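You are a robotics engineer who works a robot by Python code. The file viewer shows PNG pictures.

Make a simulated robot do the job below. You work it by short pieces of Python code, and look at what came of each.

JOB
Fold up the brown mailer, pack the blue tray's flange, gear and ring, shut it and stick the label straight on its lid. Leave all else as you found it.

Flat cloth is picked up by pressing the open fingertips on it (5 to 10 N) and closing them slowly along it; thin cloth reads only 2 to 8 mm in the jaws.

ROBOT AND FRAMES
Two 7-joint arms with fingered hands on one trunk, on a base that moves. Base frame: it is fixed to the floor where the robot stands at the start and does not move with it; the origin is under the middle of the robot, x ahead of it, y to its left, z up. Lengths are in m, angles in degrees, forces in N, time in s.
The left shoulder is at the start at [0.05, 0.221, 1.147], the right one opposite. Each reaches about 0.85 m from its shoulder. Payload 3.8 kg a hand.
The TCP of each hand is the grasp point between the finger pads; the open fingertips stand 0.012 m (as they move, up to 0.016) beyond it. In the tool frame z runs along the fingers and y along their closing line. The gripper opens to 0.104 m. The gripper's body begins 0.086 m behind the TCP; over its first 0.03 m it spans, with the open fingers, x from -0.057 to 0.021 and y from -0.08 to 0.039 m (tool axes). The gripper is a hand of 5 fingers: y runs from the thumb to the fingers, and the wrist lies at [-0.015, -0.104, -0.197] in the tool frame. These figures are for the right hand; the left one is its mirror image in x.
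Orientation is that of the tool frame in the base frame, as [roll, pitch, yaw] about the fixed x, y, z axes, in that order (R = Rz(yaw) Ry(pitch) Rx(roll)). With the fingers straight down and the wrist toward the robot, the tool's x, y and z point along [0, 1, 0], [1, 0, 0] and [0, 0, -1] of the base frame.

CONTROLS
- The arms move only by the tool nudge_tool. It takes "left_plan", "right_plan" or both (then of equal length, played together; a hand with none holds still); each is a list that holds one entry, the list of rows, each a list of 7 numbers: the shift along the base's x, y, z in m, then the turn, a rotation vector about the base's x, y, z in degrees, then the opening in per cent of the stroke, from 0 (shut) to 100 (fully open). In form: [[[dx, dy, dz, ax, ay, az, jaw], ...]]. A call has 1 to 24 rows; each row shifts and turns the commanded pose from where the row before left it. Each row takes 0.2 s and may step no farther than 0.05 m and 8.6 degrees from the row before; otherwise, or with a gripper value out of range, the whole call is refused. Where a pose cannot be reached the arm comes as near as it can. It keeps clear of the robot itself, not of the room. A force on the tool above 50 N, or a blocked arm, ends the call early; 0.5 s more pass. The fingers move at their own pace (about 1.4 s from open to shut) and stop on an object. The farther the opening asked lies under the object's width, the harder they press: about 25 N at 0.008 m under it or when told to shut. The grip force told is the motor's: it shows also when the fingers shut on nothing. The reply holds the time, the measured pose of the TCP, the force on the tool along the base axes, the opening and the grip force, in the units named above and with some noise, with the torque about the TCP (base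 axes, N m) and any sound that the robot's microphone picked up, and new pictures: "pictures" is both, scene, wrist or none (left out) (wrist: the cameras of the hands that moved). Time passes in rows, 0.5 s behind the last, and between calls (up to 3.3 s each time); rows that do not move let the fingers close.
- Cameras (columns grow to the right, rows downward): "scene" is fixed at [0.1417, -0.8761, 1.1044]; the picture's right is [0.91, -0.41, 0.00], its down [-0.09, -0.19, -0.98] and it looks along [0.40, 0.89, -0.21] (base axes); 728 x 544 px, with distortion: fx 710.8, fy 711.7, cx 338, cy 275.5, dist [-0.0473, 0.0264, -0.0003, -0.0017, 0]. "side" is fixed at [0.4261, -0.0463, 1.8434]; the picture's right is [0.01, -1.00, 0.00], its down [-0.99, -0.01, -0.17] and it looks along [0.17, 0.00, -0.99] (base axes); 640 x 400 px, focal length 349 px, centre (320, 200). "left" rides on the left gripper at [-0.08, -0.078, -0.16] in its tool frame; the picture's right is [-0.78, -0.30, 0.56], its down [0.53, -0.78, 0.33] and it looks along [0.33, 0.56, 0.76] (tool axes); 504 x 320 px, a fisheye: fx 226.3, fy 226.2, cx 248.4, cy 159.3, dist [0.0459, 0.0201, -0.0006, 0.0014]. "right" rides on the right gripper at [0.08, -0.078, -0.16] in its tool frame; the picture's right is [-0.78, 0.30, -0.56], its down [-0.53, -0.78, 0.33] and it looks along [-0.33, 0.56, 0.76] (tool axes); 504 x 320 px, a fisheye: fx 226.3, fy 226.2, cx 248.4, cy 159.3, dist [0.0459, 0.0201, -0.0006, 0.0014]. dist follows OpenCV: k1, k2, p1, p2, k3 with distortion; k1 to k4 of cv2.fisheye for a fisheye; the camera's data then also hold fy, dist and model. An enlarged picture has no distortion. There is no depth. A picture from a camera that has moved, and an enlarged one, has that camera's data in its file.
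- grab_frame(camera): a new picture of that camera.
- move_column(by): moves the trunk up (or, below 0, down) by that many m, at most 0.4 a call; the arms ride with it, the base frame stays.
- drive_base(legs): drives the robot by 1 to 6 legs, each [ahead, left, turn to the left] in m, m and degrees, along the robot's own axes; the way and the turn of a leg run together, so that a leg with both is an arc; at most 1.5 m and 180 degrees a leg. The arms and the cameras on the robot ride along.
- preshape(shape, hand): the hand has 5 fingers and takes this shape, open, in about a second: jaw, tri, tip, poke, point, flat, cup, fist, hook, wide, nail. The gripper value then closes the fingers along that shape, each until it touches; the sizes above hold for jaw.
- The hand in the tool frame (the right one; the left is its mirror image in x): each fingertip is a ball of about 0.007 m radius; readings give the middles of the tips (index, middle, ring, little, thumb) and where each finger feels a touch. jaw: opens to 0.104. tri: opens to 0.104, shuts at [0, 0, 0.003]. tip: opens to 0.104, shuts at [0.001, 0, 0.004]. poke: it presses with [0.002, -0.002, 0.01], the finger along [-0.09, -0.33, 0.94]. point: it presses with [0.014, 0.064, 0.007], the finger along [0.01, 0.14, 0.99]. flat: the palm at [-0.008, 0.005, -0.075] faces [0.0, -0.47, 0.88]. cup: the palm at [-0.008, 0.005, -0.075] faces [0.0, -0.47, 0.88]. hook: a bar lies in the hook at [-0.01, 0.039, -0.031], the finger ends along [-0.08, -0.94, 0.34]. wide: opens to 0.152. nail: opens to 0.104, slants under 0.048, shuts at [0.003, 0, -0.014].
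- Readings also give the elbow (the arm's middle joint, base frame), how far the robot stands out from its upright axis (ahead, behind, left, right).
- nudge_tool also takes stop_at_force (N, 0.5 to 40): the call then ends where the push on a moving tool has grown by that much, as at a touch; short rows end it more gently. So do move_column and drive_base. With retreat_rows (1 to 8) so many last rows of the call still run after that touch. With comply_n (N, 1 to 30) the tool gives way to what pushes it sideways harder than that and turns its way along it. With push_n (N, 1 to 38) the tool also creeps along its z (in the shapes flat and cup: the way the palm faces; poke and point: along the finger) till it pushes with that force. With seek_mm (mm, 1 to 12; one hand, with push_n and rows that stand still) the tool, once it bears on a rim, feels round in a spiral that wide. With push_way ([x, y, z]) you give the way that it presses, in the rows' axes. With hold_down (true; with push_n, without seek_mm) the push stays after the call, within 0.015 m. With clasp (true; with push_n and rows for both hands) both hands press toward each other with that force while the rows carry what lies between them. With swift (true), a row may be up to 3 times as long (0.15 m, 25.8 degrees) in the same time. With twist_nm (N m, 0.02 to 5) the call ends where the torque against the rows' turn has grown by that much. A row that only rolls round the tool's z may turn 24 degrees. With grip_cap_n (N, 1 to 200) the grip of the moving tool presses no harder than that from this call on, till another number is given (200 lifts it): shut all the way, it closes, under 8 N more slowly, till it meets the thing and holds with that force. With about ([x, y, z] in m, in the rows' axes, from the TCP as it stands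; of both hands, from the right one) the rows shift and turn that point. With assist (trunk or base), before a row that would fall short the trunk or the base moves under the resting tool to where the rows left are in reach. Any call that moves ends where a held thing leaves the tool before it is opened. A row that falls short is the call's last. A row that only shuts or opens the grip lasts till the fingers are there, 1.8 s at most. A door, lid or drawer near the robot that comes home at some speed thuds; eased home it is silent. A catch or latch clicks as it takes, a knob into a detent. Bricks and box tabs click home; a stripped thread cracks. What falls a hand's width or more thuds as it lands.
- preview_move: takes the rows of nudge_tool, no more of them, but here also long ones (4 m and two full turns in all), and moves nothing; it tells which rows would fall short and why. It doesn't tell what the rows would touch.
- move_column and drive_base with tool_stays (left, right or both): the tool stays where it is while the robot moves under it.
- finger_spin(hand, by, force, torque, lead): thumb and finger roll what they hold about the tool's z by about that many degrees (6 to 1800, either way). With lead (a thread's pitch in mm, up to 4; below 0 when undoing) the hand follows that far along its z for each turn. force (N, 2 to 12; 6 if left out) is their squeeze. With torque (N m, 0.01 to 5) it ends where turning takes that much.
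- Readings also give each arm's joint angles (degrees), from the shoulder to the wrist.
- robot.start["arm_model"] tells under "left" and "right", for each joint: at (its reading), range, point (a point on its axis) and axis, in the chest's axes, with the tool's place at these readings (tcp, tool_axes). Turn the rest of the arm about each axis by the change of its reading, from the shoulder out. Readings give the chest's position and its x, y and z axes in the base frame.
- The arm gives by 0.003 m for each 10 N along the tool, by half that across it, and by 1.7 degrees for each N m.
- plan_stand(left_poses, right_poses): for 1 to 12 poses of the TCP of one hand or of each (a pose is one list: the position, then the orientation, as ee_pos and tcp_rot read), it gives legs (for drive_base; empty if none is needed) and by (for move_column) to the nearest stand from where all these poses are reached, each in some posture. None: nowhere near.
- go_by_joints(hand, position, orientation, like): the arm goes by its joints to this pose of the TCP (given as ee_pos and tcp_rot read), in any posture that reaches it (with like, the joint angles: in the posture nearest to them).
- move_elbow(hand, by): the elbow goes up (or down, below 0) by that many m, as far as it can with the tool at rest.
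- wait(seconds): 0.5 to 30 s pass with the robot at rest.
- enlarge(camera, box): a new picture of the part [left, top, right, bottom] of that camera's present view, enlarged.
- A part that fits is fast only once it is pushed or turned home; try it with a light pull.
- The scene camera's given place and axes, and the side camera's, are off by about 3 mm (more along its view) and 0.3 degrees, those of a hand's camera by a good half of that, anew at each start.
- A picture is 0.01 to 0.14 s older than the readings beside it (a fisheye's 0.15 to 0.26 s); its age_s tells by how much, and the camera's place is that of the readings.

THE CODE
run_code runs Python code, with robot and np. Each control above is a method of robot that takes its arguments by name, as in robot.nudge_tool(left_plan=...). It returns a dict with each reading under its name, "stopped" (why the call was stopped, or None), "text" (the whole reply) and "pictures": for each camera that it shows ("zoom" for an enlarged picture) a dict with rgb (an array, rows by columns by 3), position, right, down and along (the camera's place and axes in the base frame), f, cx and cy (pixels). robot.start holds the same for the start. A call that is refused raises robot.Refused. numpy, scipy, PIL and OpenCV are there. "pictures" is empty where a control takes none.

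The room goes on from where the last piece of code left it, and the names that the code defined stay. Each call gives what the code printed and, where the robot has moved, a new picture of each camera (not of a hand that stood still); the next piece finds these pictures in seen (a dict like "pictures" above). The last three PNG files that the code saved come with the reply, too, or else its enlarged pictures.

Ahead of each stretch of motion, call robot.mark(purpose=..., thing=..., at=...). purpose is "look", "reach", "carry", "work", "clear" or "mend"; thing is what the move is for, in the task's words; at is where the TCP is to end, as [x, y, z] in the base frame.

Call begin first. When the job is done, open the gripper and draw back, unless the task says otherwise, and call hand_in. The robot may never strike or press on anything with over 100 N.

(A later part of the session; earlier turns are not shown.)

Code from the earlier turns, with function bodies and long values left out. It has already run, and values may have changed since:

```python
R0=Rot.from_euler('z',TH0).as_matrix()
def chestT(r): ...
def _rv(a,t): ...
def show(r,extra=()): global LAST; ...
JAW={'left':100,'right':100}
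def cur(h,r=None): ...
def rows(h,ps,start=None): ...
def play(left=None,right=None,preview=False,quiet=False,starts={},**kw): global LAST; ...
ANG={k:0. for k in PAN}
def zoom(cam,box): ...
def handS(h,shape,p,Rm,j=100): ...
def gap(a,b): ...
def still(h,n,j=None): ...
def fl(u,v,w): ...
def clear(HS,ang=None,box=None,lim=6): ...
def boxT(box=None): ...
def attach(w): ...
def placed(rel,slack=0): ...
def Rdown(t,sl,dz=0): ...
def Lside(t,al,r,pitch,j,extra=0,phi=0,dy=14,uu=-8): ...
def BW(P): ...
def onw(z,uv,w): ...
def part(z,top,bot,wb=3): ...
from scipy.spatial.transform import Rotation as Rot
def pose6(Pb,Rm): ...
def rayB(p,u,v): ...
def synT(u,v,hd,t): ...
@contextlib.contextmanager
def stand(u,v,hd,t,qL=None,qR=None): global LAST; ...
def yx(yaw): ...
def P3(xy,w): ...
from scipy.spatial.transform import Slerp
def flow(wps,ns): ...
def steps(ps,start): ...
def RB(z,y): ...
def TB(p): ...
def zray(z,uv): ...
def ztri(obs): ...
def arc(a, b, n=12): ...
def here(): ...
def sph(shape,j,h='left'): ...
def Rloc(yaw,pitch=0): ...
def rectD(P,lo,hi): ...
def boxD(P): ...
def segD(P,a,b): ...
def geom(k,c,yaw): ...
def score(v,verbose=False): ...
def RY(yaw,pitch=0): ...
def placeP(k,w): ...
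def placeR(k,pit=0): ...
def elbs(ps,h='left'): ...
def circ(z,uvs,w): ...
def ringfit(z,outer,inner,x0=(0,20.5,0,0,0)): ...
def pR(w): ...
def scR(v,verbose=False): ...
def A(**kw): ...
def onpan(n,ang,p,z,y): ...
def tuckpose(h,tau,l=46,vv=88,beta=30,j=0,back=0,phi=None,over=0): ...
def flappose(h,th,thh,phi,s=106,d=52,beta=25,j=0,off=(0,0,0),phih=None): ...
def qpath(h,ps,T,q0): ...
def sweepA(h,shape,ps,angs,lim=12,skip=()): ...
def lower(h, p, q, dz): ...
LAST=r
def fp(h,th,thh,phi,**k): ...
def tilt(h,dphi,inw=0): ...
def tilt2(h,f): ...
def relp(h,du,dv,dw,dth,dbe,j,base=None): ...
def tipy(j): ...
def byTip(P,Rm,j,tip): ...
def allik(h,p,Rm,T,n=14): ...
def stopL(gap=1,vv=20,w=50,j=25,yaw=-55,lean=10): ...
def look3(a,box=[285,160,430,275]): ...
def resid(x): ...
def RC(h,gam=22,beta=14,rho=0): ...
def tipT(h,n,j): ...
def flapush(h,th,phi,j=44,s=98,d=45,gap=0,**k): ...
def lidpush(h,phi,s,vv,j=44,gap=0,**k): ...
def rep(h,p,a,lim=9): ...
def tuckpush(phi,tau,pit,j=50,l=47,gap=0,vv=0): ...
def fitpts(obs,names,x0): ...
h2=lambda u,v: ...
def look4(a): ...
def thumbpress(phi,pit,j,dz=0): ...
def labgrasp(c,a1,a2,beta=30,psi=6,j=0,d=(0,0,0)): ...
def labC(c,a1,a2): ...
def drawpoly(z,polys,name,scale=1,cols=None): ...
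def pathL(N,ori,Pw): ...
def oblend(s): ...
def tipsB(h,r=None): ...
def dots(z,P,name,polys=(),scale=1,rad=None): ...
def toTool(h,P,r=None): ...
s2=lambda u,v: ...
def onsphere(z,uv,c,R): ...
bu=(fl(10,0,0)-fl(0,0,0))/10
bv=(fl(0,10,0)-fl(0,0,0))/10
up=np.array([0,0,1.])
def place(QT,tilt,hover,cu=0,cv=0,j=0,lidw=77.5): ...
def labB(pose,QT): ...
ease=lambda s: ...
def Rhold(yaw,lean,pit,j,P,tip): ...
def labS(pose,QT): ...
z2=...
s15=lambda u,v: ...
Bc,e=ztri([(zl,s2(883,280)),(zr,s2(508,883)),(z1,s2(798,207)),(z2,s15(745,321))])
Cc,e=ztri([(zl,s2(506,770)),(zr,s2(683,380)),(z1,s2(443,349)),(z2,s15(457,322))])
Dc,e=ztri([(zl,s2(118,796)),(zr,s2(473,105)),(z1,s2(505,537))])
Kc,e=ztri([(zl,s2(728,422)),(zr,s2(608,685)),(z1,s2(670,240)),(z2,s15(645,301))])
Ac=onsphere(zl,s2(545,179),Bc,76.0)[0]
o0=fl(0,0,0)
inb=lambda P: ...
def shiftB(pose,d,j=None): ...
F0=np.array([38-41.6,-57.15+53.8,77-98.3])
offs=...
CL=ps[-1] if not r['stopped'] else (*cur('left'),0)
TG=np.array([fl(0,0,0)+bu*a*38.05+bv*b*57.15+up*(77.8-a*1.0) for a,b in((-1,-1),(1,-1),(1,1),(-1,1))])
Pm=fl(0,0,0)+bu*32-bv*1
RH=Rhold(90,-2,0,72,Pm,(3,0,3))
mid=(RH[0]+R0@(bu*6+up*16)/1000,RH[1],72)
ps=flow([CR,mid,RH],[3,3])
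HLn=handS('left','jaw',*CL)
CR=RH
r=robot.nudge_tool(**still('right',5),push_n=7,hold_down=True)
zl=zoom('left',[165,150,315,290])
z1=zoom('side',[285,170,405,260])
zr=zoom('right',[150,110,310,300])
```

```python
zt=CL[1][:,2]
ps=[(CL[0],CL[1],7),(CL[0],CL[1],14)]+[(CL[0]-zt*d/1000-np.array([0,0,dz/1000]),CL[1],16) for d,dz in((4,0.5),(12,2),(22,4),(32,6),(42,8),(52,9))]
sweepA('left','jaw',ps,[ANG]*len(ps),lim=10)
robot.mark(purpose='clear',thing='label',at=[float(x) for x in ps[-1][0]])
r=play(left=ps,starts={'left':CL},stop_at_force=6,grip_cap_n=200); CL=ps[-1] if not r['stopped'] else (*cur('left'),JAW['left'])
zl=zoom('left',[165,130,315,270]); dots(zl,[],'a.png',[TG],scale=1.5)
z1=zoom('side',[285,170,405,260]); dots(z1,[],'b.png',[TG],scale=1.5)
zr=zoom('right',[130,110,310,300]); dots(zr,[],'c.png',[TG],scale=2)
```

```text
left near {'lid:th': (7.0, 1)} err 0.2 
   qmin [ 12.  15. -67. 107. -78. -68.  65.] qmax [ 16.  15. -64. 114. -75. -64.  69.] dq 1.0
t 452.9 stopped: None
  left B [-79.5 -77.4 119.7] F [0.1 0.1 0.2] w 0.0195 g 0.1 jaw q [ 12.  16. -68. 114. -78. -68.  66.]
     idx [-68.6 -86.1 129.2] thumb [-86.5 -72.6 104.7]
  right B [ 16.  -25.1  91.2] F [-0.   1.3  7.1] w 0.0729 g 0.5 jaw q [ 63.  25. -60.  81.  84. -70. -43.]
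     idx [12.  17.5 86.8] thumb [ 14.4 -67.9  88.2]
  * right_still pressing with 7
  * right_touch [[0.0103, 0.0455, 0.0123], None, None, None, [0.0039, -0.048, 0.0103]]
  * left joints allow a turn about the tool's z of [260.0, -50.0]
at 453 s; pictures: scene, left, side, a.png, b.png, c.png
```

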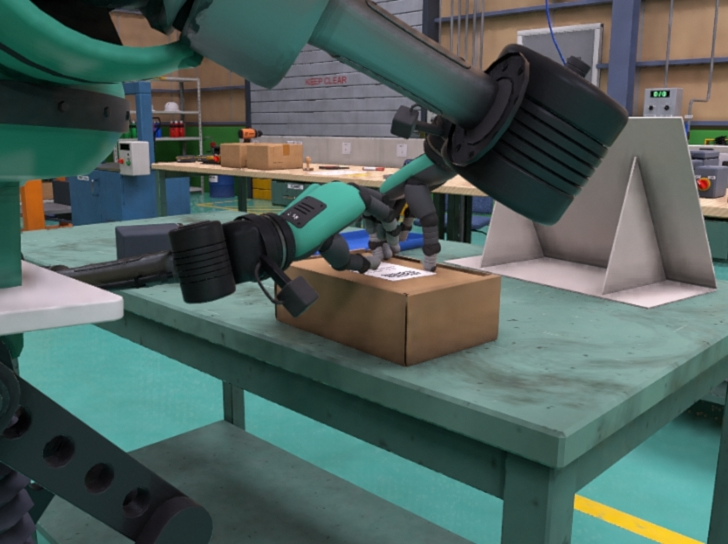

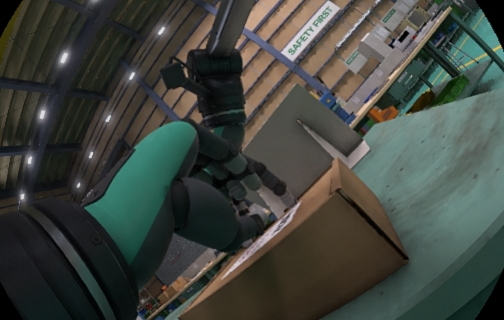

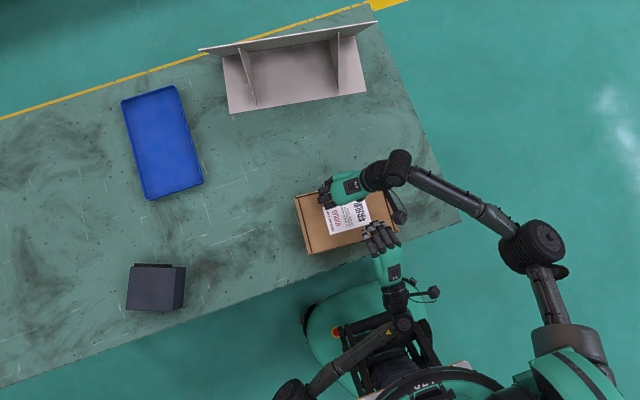

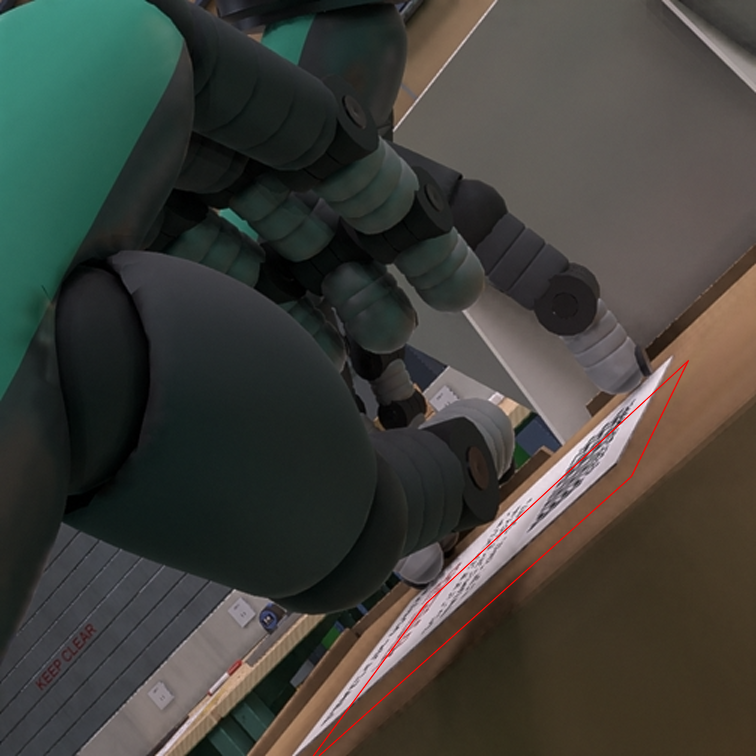

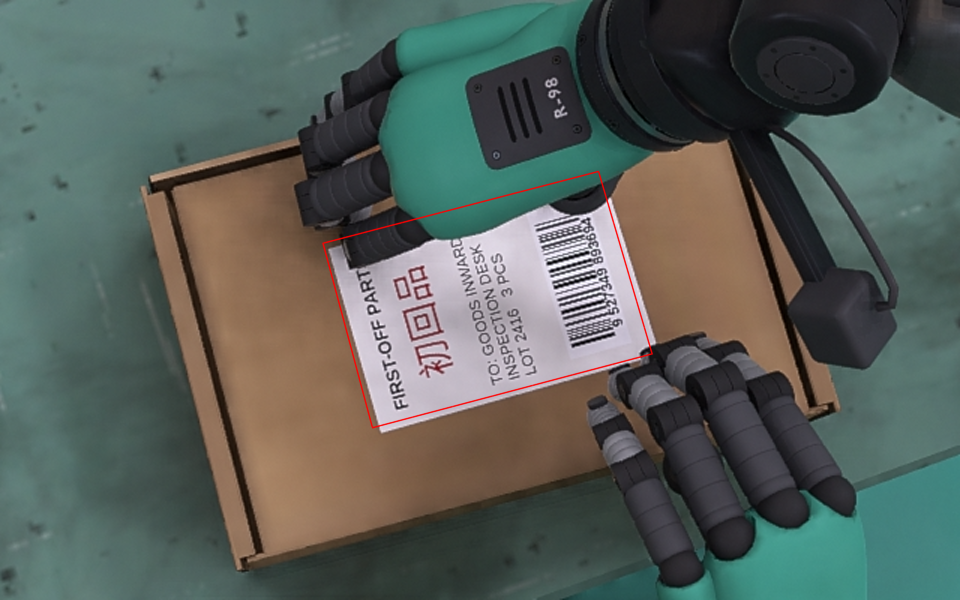

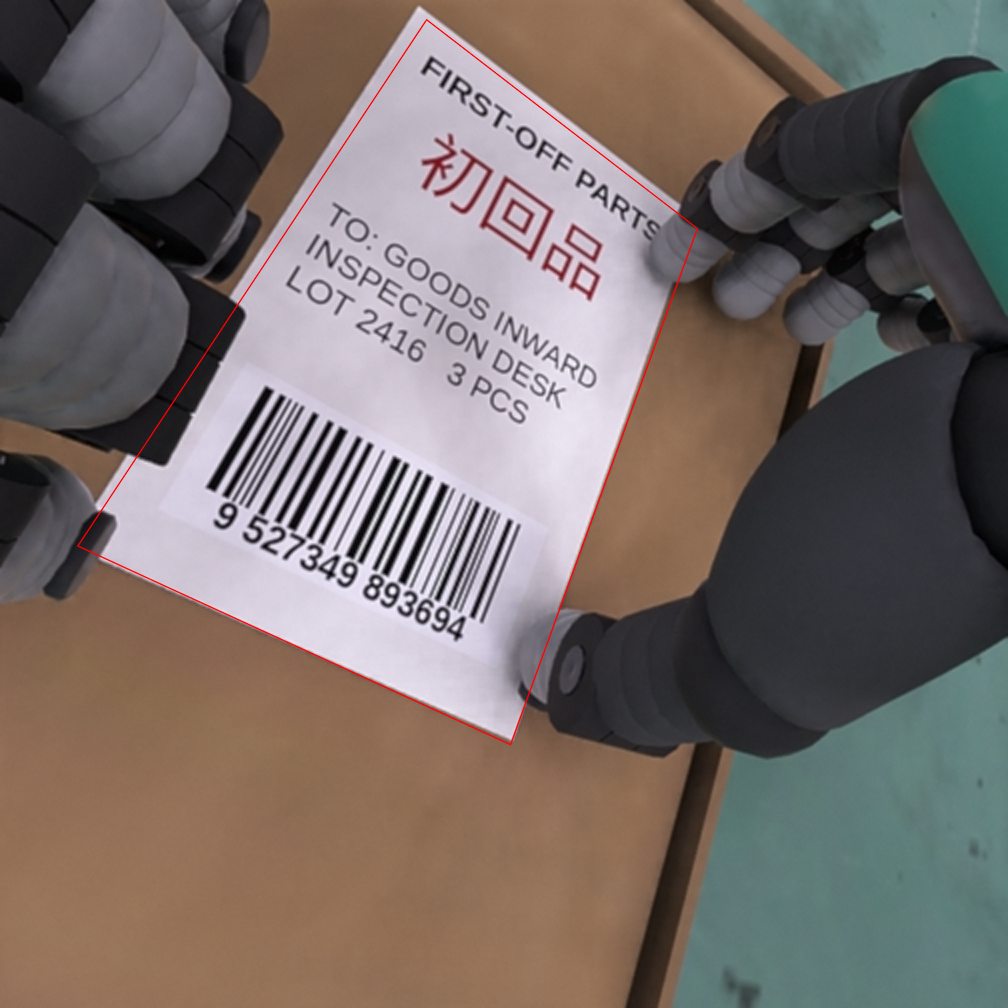

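```python
T=chestT(LAST)
RL=R0@_rv(up,np.radians(32))@R0.T@CL[1]
LR=(BW([-95,150,175]),RL,80)
Lm=(BW([-100,-35,140]),Slerp([0,1],Rot.from_matrix([CL[1],RL]))([0.15])[0].as_matrix(),25)
psL=flow([CL,Lm,LR],[3,7]); print(steps(psL,CL))
qsL=sweepA('left','jaw',psL,[ANG]*len(psL),lim=15); elbs(psL,'left')
def smoothpose(u,h,j):
    P=fl(0,0,0)+bu*u-bv*1.0; P[2]=91.2+h; p=Rhold(90,-1,0,j,P,(0,0,0)); return p
cR=(*cur('right'),72)
psR=flow([cR,smoothpose(33,7,72)],[2])+flow([smoothpose(33,7,72),smoothpose(27,9,40),smoothpose(23,7,8),smoothpose(23,3,8)],[3,3,2])
print(len(psR),steps(psR,cR))
print([gap(handS('left','jaw',*a),handS('right','jaw',*b))[0] for a,b in zip(psL,psR)])
print(gap(handS('left','jaw',*LR),handS('right','jaw',*smoothpose(-27,0,90))))
print(clear(handS('right','jaw',*smoothpose(23,0,88)),ANG,None,6))
res=robot.preview_move(left_plan=[rows('left',psL,CL)],right_plan=[rows('right',psR,cR)]); print(res['text'][:120])
zl=zoom('left',[215,190,305,285]); dots(zl,[],'a.png',[],scale=2)
```

```text
(np.float64(34.3), np.float64(3.9))
left near {} err 0.1 
   qmin [  3.  16. -67. 117. -81. -87.  57.] qmax [ 11.  29. -49. 133. -77. -69.  64.] dq 4.0
2 [  9.  20. -66. 122. -79. -72.  62.] dq 3 err 0.0 elb [-443.  257.   93.]
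5 [  6.  21. -62. 127. -81. -80.  59.] dq 2 err 0.0 elb [-457.  267.   94.]
8 [  4.  27. -53. 132. -79. -86.  57.] dq 4 err 0.0 elb [-465.  294.  103.]
9 [  3.  29. -49. 133. -77. -87.  57.] dq 4 err 0.0 elb [-466.  307.  108.]
10 (np.float64(3.7), np.float64(0.6))
[62, 67, 70, 67, 63, 64, 74, 93, 120, 126]
(92, 'cam', 'cam')
{'lid:fin': 3.5, 'lid:th': 4.6}
every row is in reach
left fingertips at the last pose, as now bent (base frame): [[0.437, 0.031, 1.031], [0.424, 0.041,
at 453 s; pictures: scene, side, a.png
```

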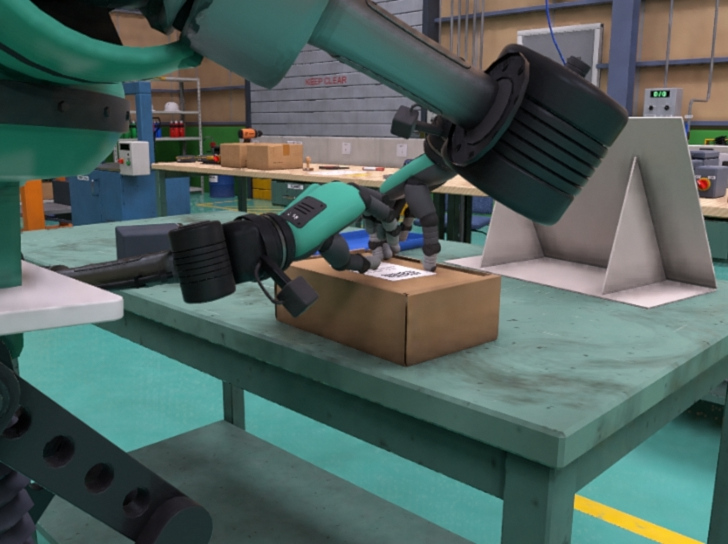

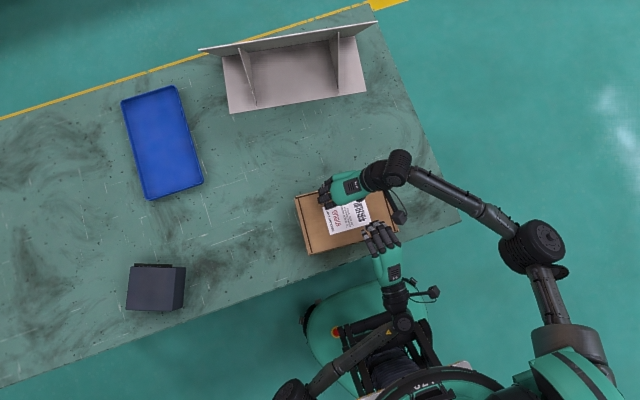

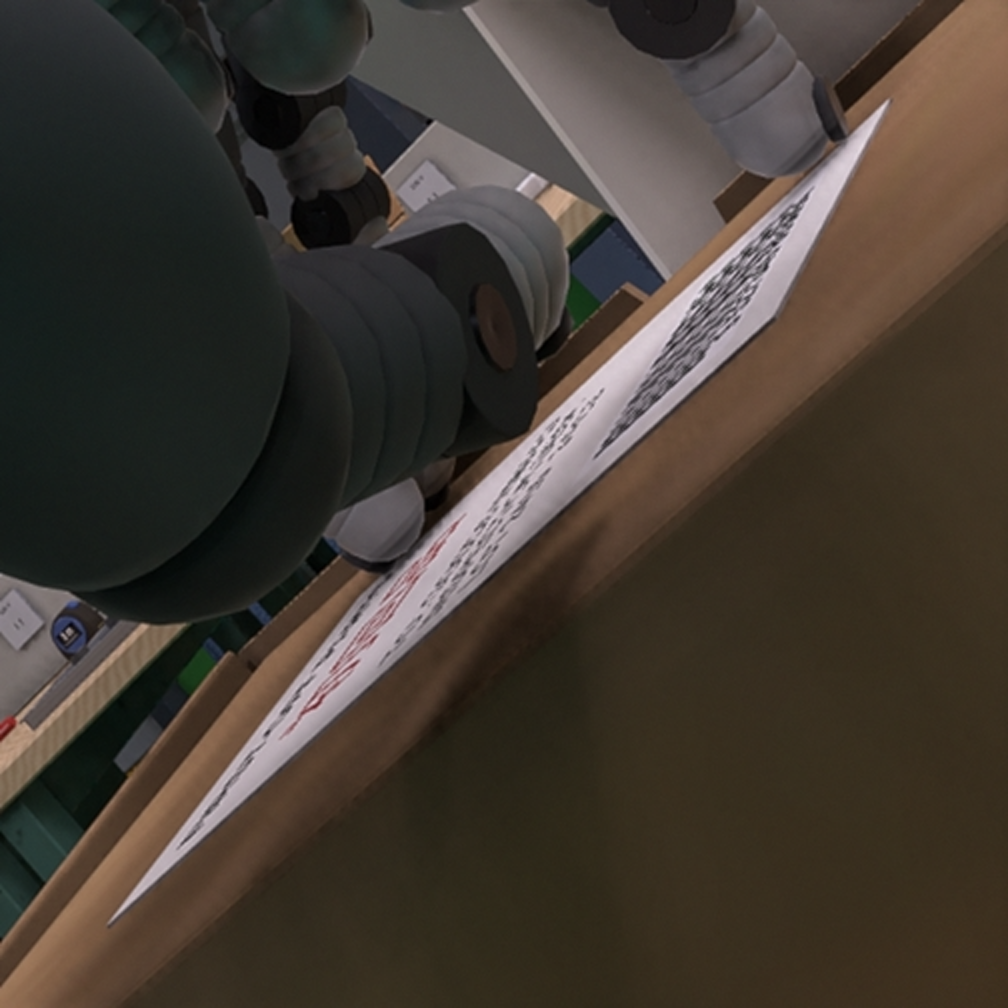

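```python
robot.mark(purpose='reach',thing='label',at=[float(x) for x in psR[-1][0]])
r=play(left=psL,right=psR,starts={'left':CL,'right':cR},quiet=True); CL=psL[-1]
print(r['stopped'],TB(r['right_ee_pos']).round(1),r['right_contact_force'],r['right_grip_width'])
def smooth(u,F=8):
    robot.mark(purpose='work',thing='label',at=[float(x) for x in smoothpose(u,0,86)[0]])
    js=[8,8,8,16,26,36,46,56,66,76,84,84]
    r=robot.nudge_tool(right_plan=[[[0,0,0,0,0,0,j] for j in js]],push_n=F); JAW['right']=84; show(r); print(inb(tipsB('right')).round(1)); return r
r=smooth(23)
z1=zoom('side',[285,170,405,260]); dots(z1,[],'b.png',[TG],scale=1.5)
zr=zoom('right',[130,110,310,300]); dots(zr,[],'c.png',[TG],scale=2)
```

```text
None [  4.5 -25.5  92.9] [-0.1, -0.3, 2.5] 0.0061
t 460.7 stopped: None
  left B [-96.7 151.7 173.1] F [-0.6 -0.4 -0.2] w 0.08 g 0.1 jaw q [  2.  30. -49. 134. -77. -87.  58.]
     idx [-64.  154.1 210.4] thumb [-122.5  147.3  131. ]
  right B [  5.7 -25.7  92.4] F [-0.7  0.2  8.2] w 0.0853 g 2.3 jaw q [ 63.  26. -60.  84.  83. -70. -41.]
     idx [ 2.1 21.5 88.3] thumb [  3.7 -70.4  87.8]
  * left_mean force [-0.06, -0.1, -0.07]
  * right_mean force [0.29, -0.43, 6.32]
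  * right_touch [[0.0101, 0.0516, 0.0113], [-0.0069, 0.0543, 0.0121], None, None, [0.0026, -0.0492, 0.0122]]
  * right joints allow a turn about the tool's z of [130.0, -80.0]
[[ 18.5  46.2  88.3]
 [ 35.4  51.5  88.1]
 [ 51.4  50.7  91.6]
 [ 66.1  47.6 108.1]
 [ 24.4 -45.5  87.8]]
at 461 s; pictures: scene, right, left, side, b.png, c.png
```

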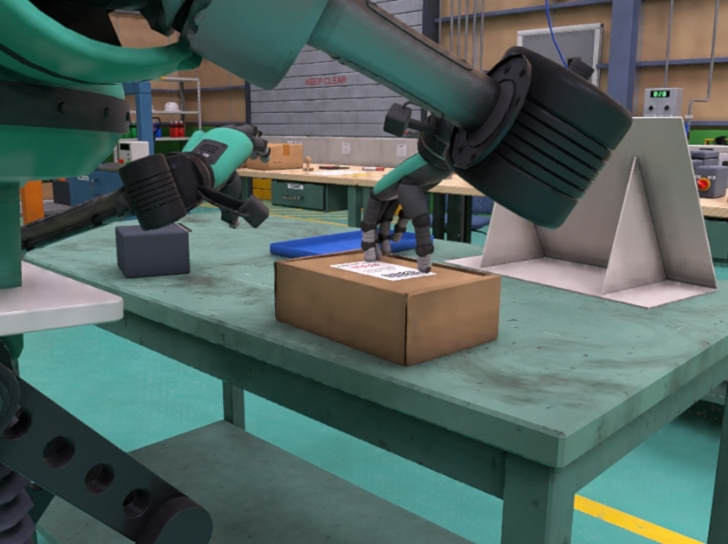

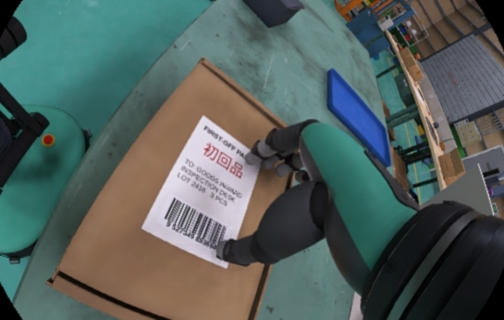

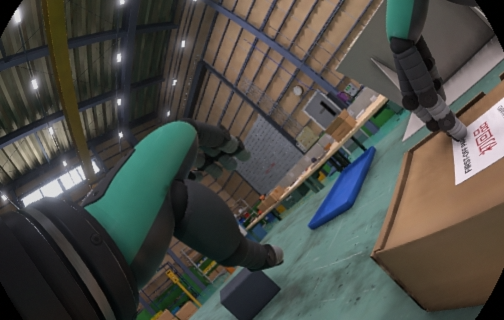

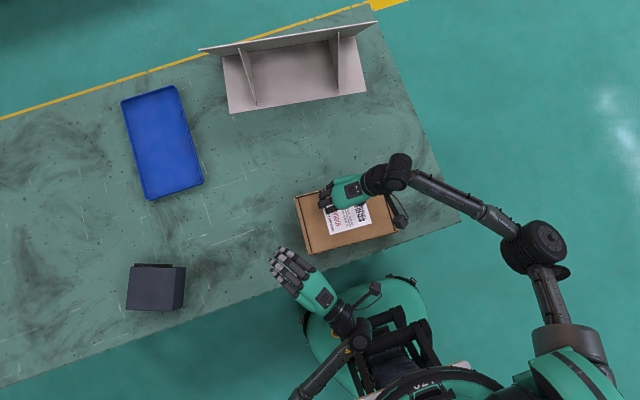

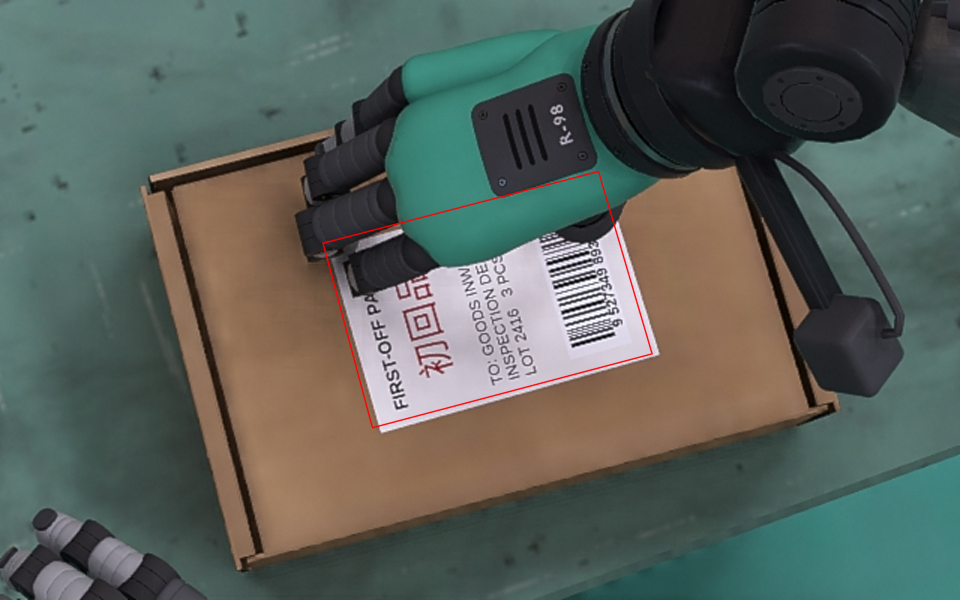

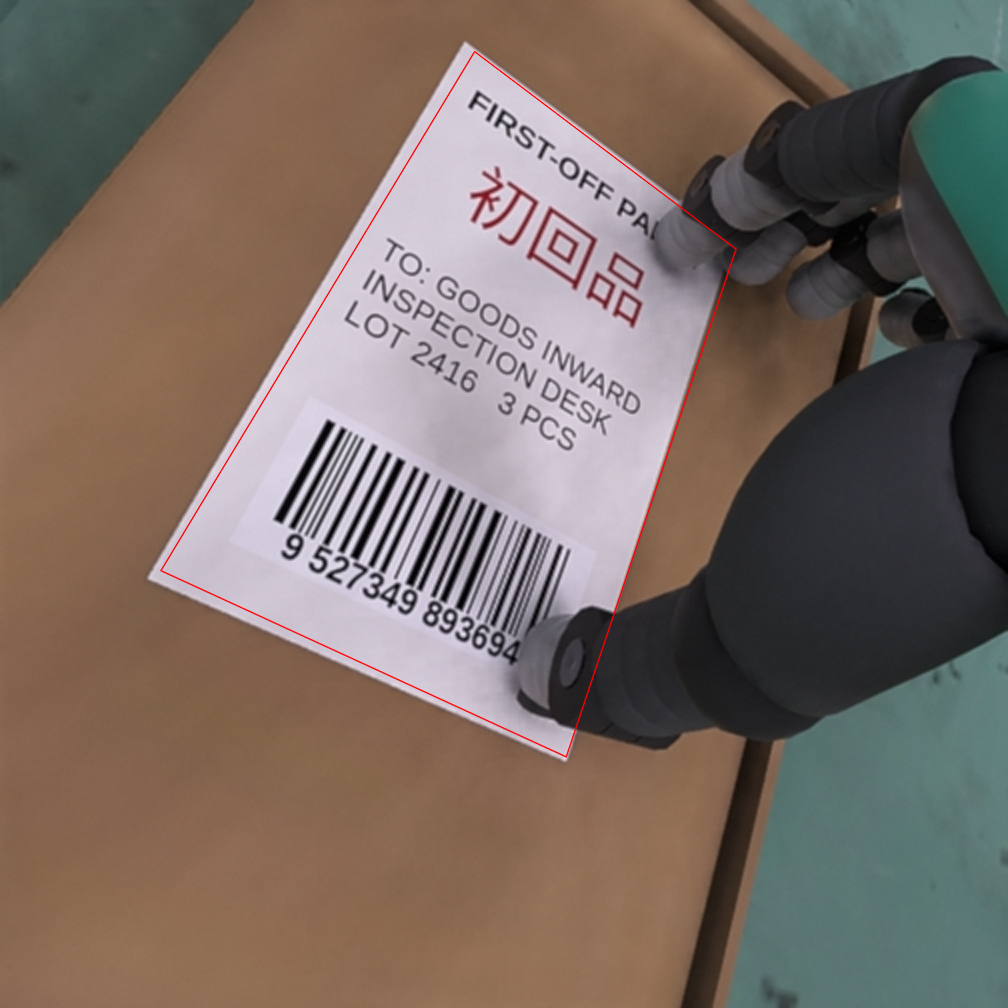

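```python
for u0,u,dh in((23,-1,0.7),(-1,-26,1.4)):
    cR=(*cur('right'),84)
    ps=flow([cR,smoothpose(u0-1,8+dh,84)],[1])+flow([smoothpose(u0-1,8+dh,84),smoothpose((u0+u)/2,10+dh,45),smoothpose(u+1,8+dh,8),smoothpose(u,3+dh,8)],[3,3,1])
    robot.mark(purpose='reach',thing='label',at=[float(x) for x in ps[-1][0]])
    r=play(right=ps,starts={'right':cR},quiet=True); print(r['stopped'],TB(r['right_ee_pos']).round(1),r['right_contact_force'],r['right_grip_width'])
    if r['stopped']: break
    r=smooth(u,9)
    if r['stopped']: break
z1=zoom('side',[285,170,405,260]); dots(z1,[],'b.png',[TG],scale=1.5)
zr=zoom('right',[150,110,330,310]); dots(zr,[],'c.png',[TG],scale=2)
```

```text
stopped in row 8 (right hand): the held thing left the tool; the commanded pose is now the measured one [-19.6 -24.3  91. ] [0.9, -0.4, 2.0] 0.0079
at 463 s; pictures: scene, right, side, b.png, c.png
```

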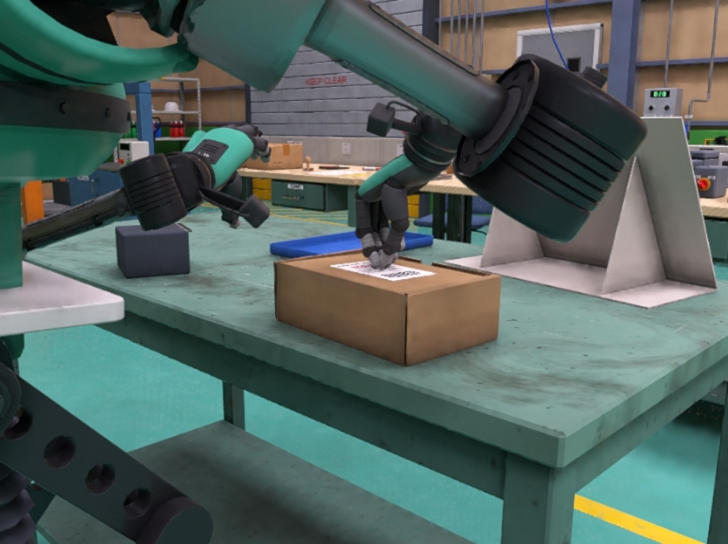

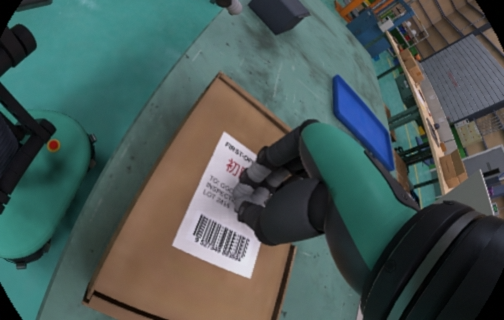

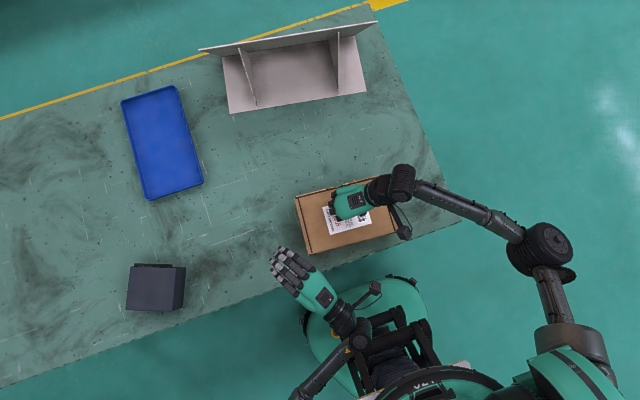

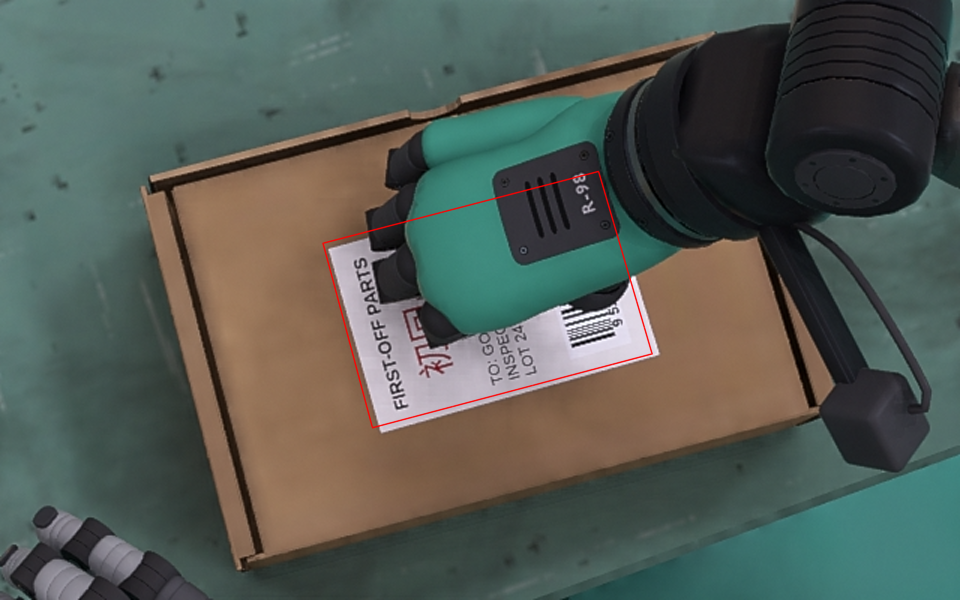

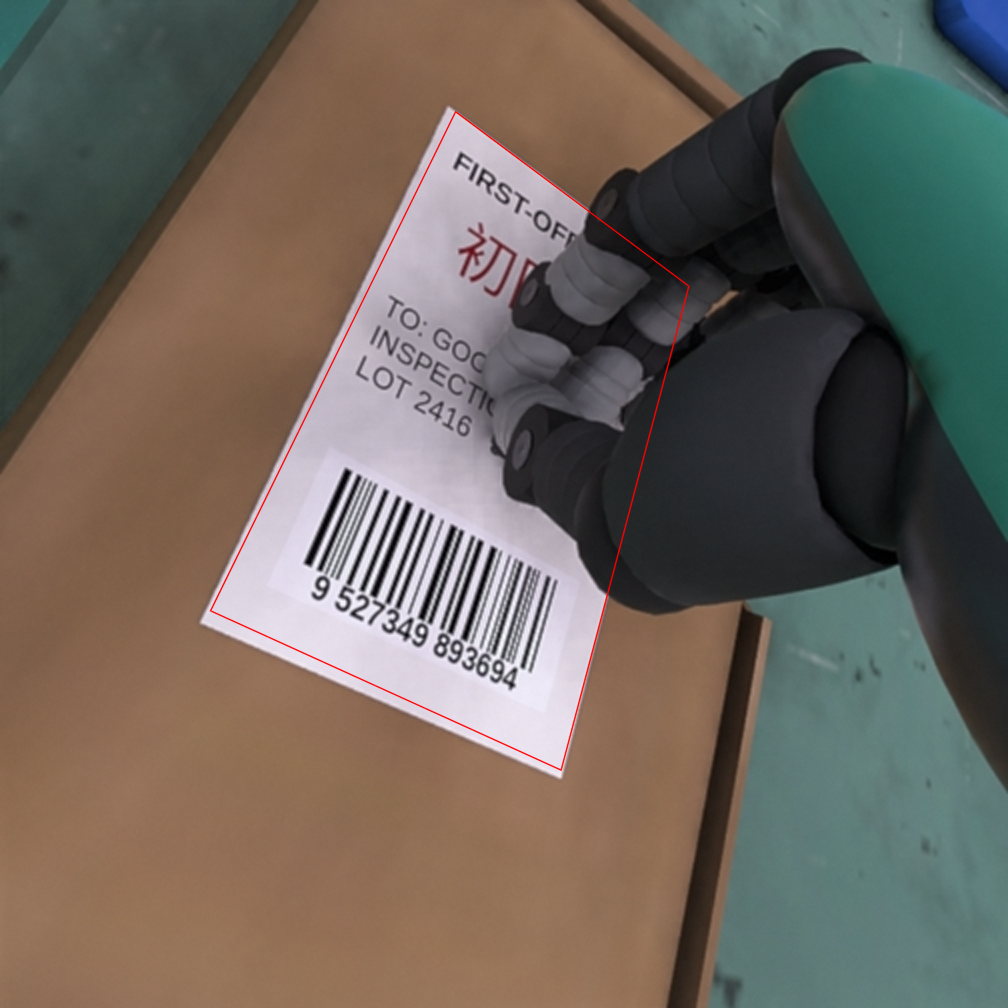

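```python
r=smooth(-1,9)
if not r['stopped']:
    u0,u,dh=-1,-26,1.4+3.5
    cR=(*cur('right'),84)
    ps=flow([cR,smoothpose(u0-1,12+dh,84)],[2])+flow([smoothpose(u0-1,12+dh,84),smoothpose((u0+u)/2,13+dh,45),smoothpose(u+1,11+dh,8),smoothpose(u,3+dh,8)],[3,3,2])
    robot.mark(purpose='reach',thing='label',at=[float(x) for x in ps[-1][0]])
    r=play(right=ps,starts={'right':cR},quiet=True); print(r['stopped'],TB(r['right_ee_pos']).round(1),r['right_contact_force'],r['right_grip_width'])
    if not r['stopped']: r=smooth(u,9)
z1=zoom('side',[285,170,405,260]); dots(z1,[],'b.png',[TG],scale=1.5)
zr=zoom('right',[170,110,350,310]); dots(zr,[],'c.png',[TG],scale=2)
```

```text
t 464.1 stopped: stopped in row 1 (right hand): the held thing left the tool; the commanded pose is now the measured one
  left B [-96.4 151.5 173. ] F [ 0.3 -1.  -0.4] w 0.08 g 0.1 jaw q [  2.  30. -49. 134. -77. -87.  58.]
     idx [-63.6 154.  210.3] thumb [-122.1  147.2  130.9]
  right B [-19.6 -23.8  93.1] F [ 0.6 -0.6  4.7] w 0.0084 g 0.0 jaw q [ 61.  29. -60.  91.  82. -70. -37.]
     idx [-24.5 -13.7  89.1] thumb [-20.1 -34.3  90.4]
  * right_touch [[0.0095, 0.0109, 0.0124], None, None, None, [0.0034, -0.0142, 0.012]]
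  * right joints allow a turn about the tool's z of [120.0, -130.0]
  * stopped in row 1 (right hand) the held thing left the tool; the commanded pose is now the measured one
[[ -6.4   9.9  89.1]
 [ 10.3  11.4  89.4]
 [ 25.5  12.6  93.8]
 [ 40.9  14.  106. ]
 [ -1.  -10.5  90.4]]
at 464 s; pictures: scene, side, b.png, c.png
```

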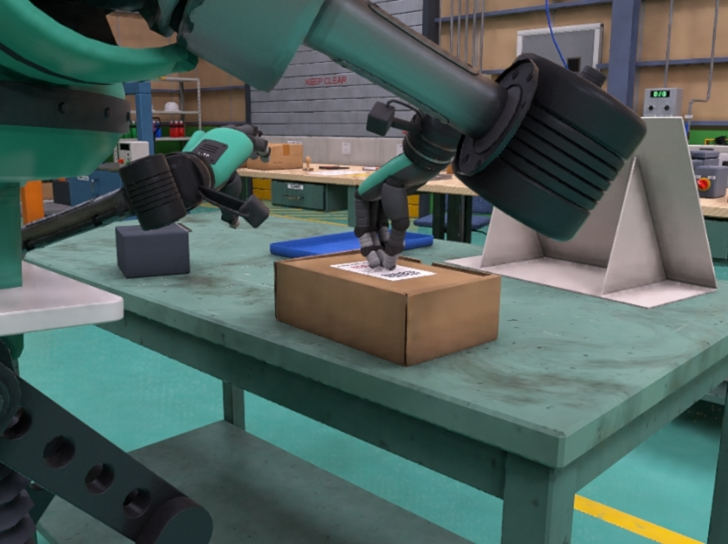

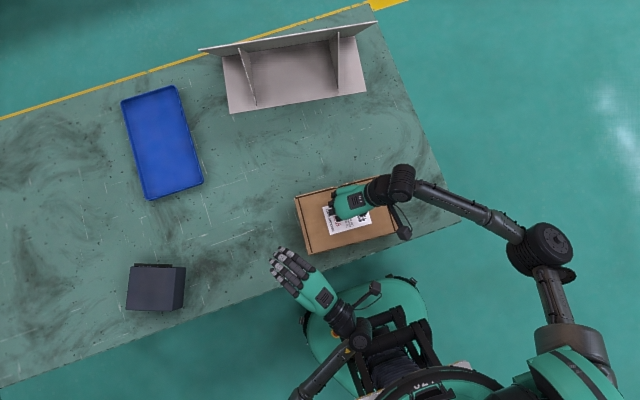

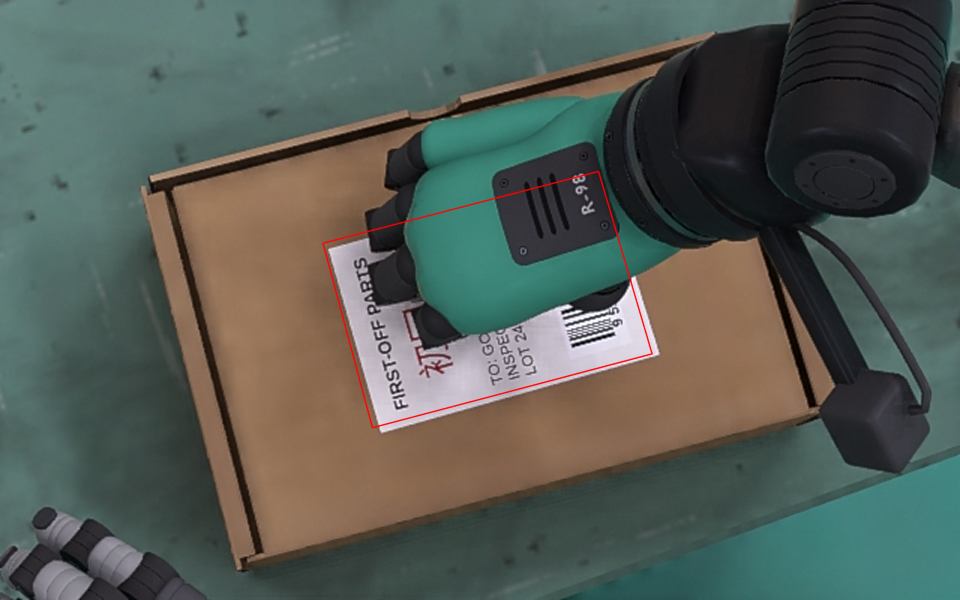

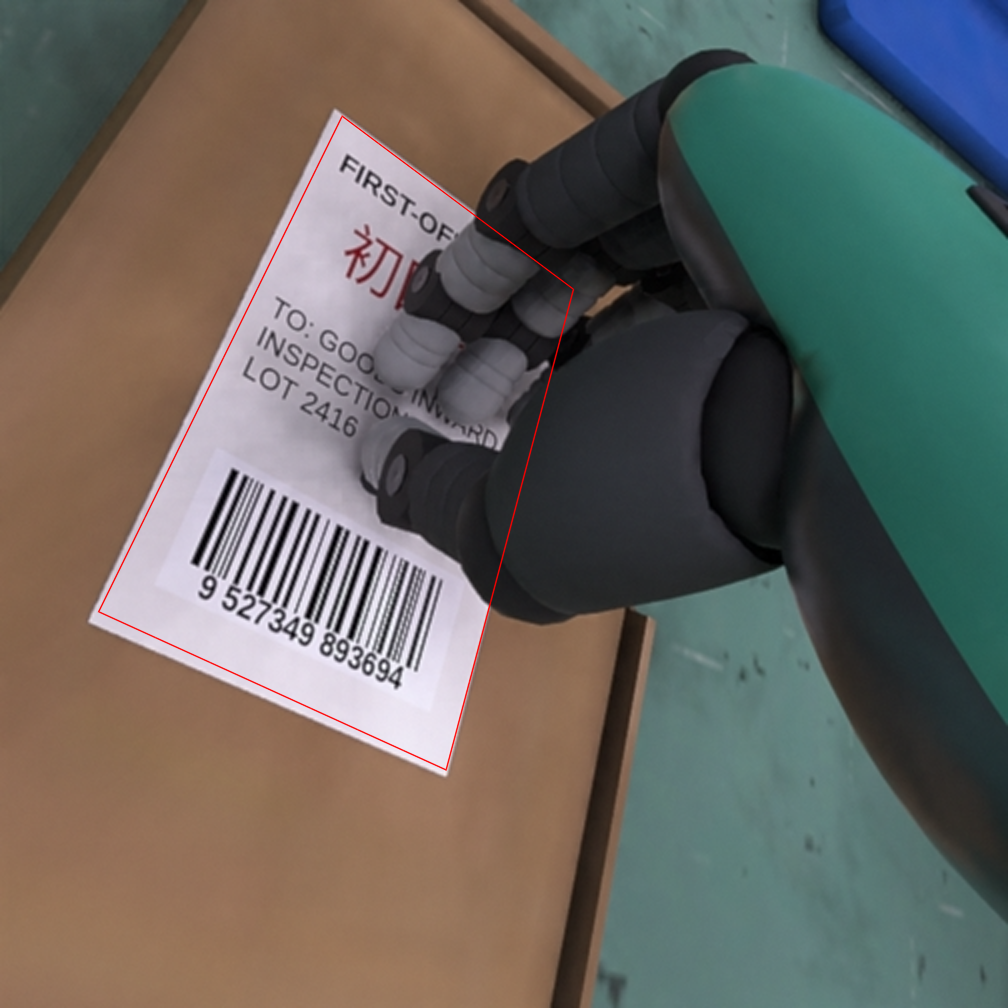

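```python
def smooth(u,F=8):
    robot.mark(purpose='work',thing='label',at=[float(x) for x in smoothpose(u,0,86)[0]])
    js=[13,18,25,34,44,54,64,74,82,88,88]
    r=robot.nudge_tool(right_plan=[[[0,0,0,0,0,0,j] for j in js]],push_n=F); JAW['right']=88; show(r); print(inb(tipsB('right')).round(1)); return r
r=smooth(-1,9)
if not r['stopped']:
    u0,u,dh=-1,-26,1.4+3.5
    cR=(*cur('right'),88)
    ps=flow([cR,smoothpose(u0-1,12+dh,88)],[2])+flow([smoothpose(u0-1,12+dh,88),smoothpose((u0+u)/2,13+dh,45),smoothpose(u+1,11+dh,8),smoothpose(u,3+dh,8)],[3,3,2])
    robot.mark(purpose='reach',thing='label',at=[float(x) for x in ps[-1][0]])
    r=play(right=ps,starts={'right':cR},quiet=True); print(r['stopped'],TB(r['right_ee_pos']).round(1),r['right_contact_force'],r['right_grip_width'])
    if not r['stopped']: r=smooth(u,9)
z1=zoom('side',[285,170,405,260]); dots(z1,[],'b.png',[TG],scale=1.5)
zr=zoom('right',[170,110,350,310]); dots(zr,[],'c.png',[TG],scale=2)
```

```text
t 470.2 stopped: None
  left B [-96.5 151.3 174.3] F [ 0.4 -0.3  0. ] w 0.08 g 0.0 jaw q [  2.  30. -49. 134. -77. -87.  58.]
     idx [-63.8 153.7 211.7] thumb [-122.2  147.   132.2]
  right B [-19.  -26.8  93.6] F [ 0.6 -2.8 11.3] w 0.0903 g 12.6 jaw q [ 61.  29. -60.  91.  82. -70. -37.]
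     idx [-23.6  16.2  85.9] thumb [-19.9 -64.7  87.6]
  * left_mean force [0.02, -0.01, 0.02]
  * right_mean force [0.05, 0.44, 8.2]
  * right_touch [[0.0076, 0.0476, 0.0131], None, None, None, [0.0019, -0.0452, 0.0128]]
  * right joints allow a turn about the tool's z of [120.0, -130.0]
[[ -6.9  39.8  85.9]
 [ 11.3  41.4  89.9]
 [ 28.   47.6  94.5]
 [ 42.4  45.4 110.4]
 [  0.6 -41.   87.6]]
None [-44.3 -22.8  93.8] [0.7, -0.1, 0.1] 0.01
t 476.5 stopped: None
  left B [-98.1 152.8 174.8] F [ 0.8 -0.2  0.1] w 0.08 g 0.1 jaw q [  2.  30. -49. 134. -77. -87.  58.]
     idx [-65.3 155.3 212.1] thumb [-123.8  148.5  132.7]
  right B [-44.1 -19.   90.3] F [-0.3  0.6  7.6] w 0.0952 g 10.2 jaw q [ 59.  31. -60.  96.  80. -69. -33.]
     idx [-48.2  35.5  87.4] thumb [-46.1 -70.7  86.2]
  * left_mean force [0.01, 0.12, 0.0]
  * right_mean force [0.02, 0.12, 8.22]
  * right_touch [[0.0057, 0.0535, 0.0094], [-0.0051, 0.0576, 0.0119], None, None, [-0.0003, -0.0531, 0.009]]
  * right joints allow a turn about the tool's z of [190.0, -140.0]
[[-32.4  57.8  87.4]
 [-14.7  59.3  87.4]
 [  2.3  56.3  89.7]
 [ 16.4  54.5 106.6]
 [-25.3 -48.1  86.2]]
at 477 s; pictures: scene, right, side, b.png, c.png
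```

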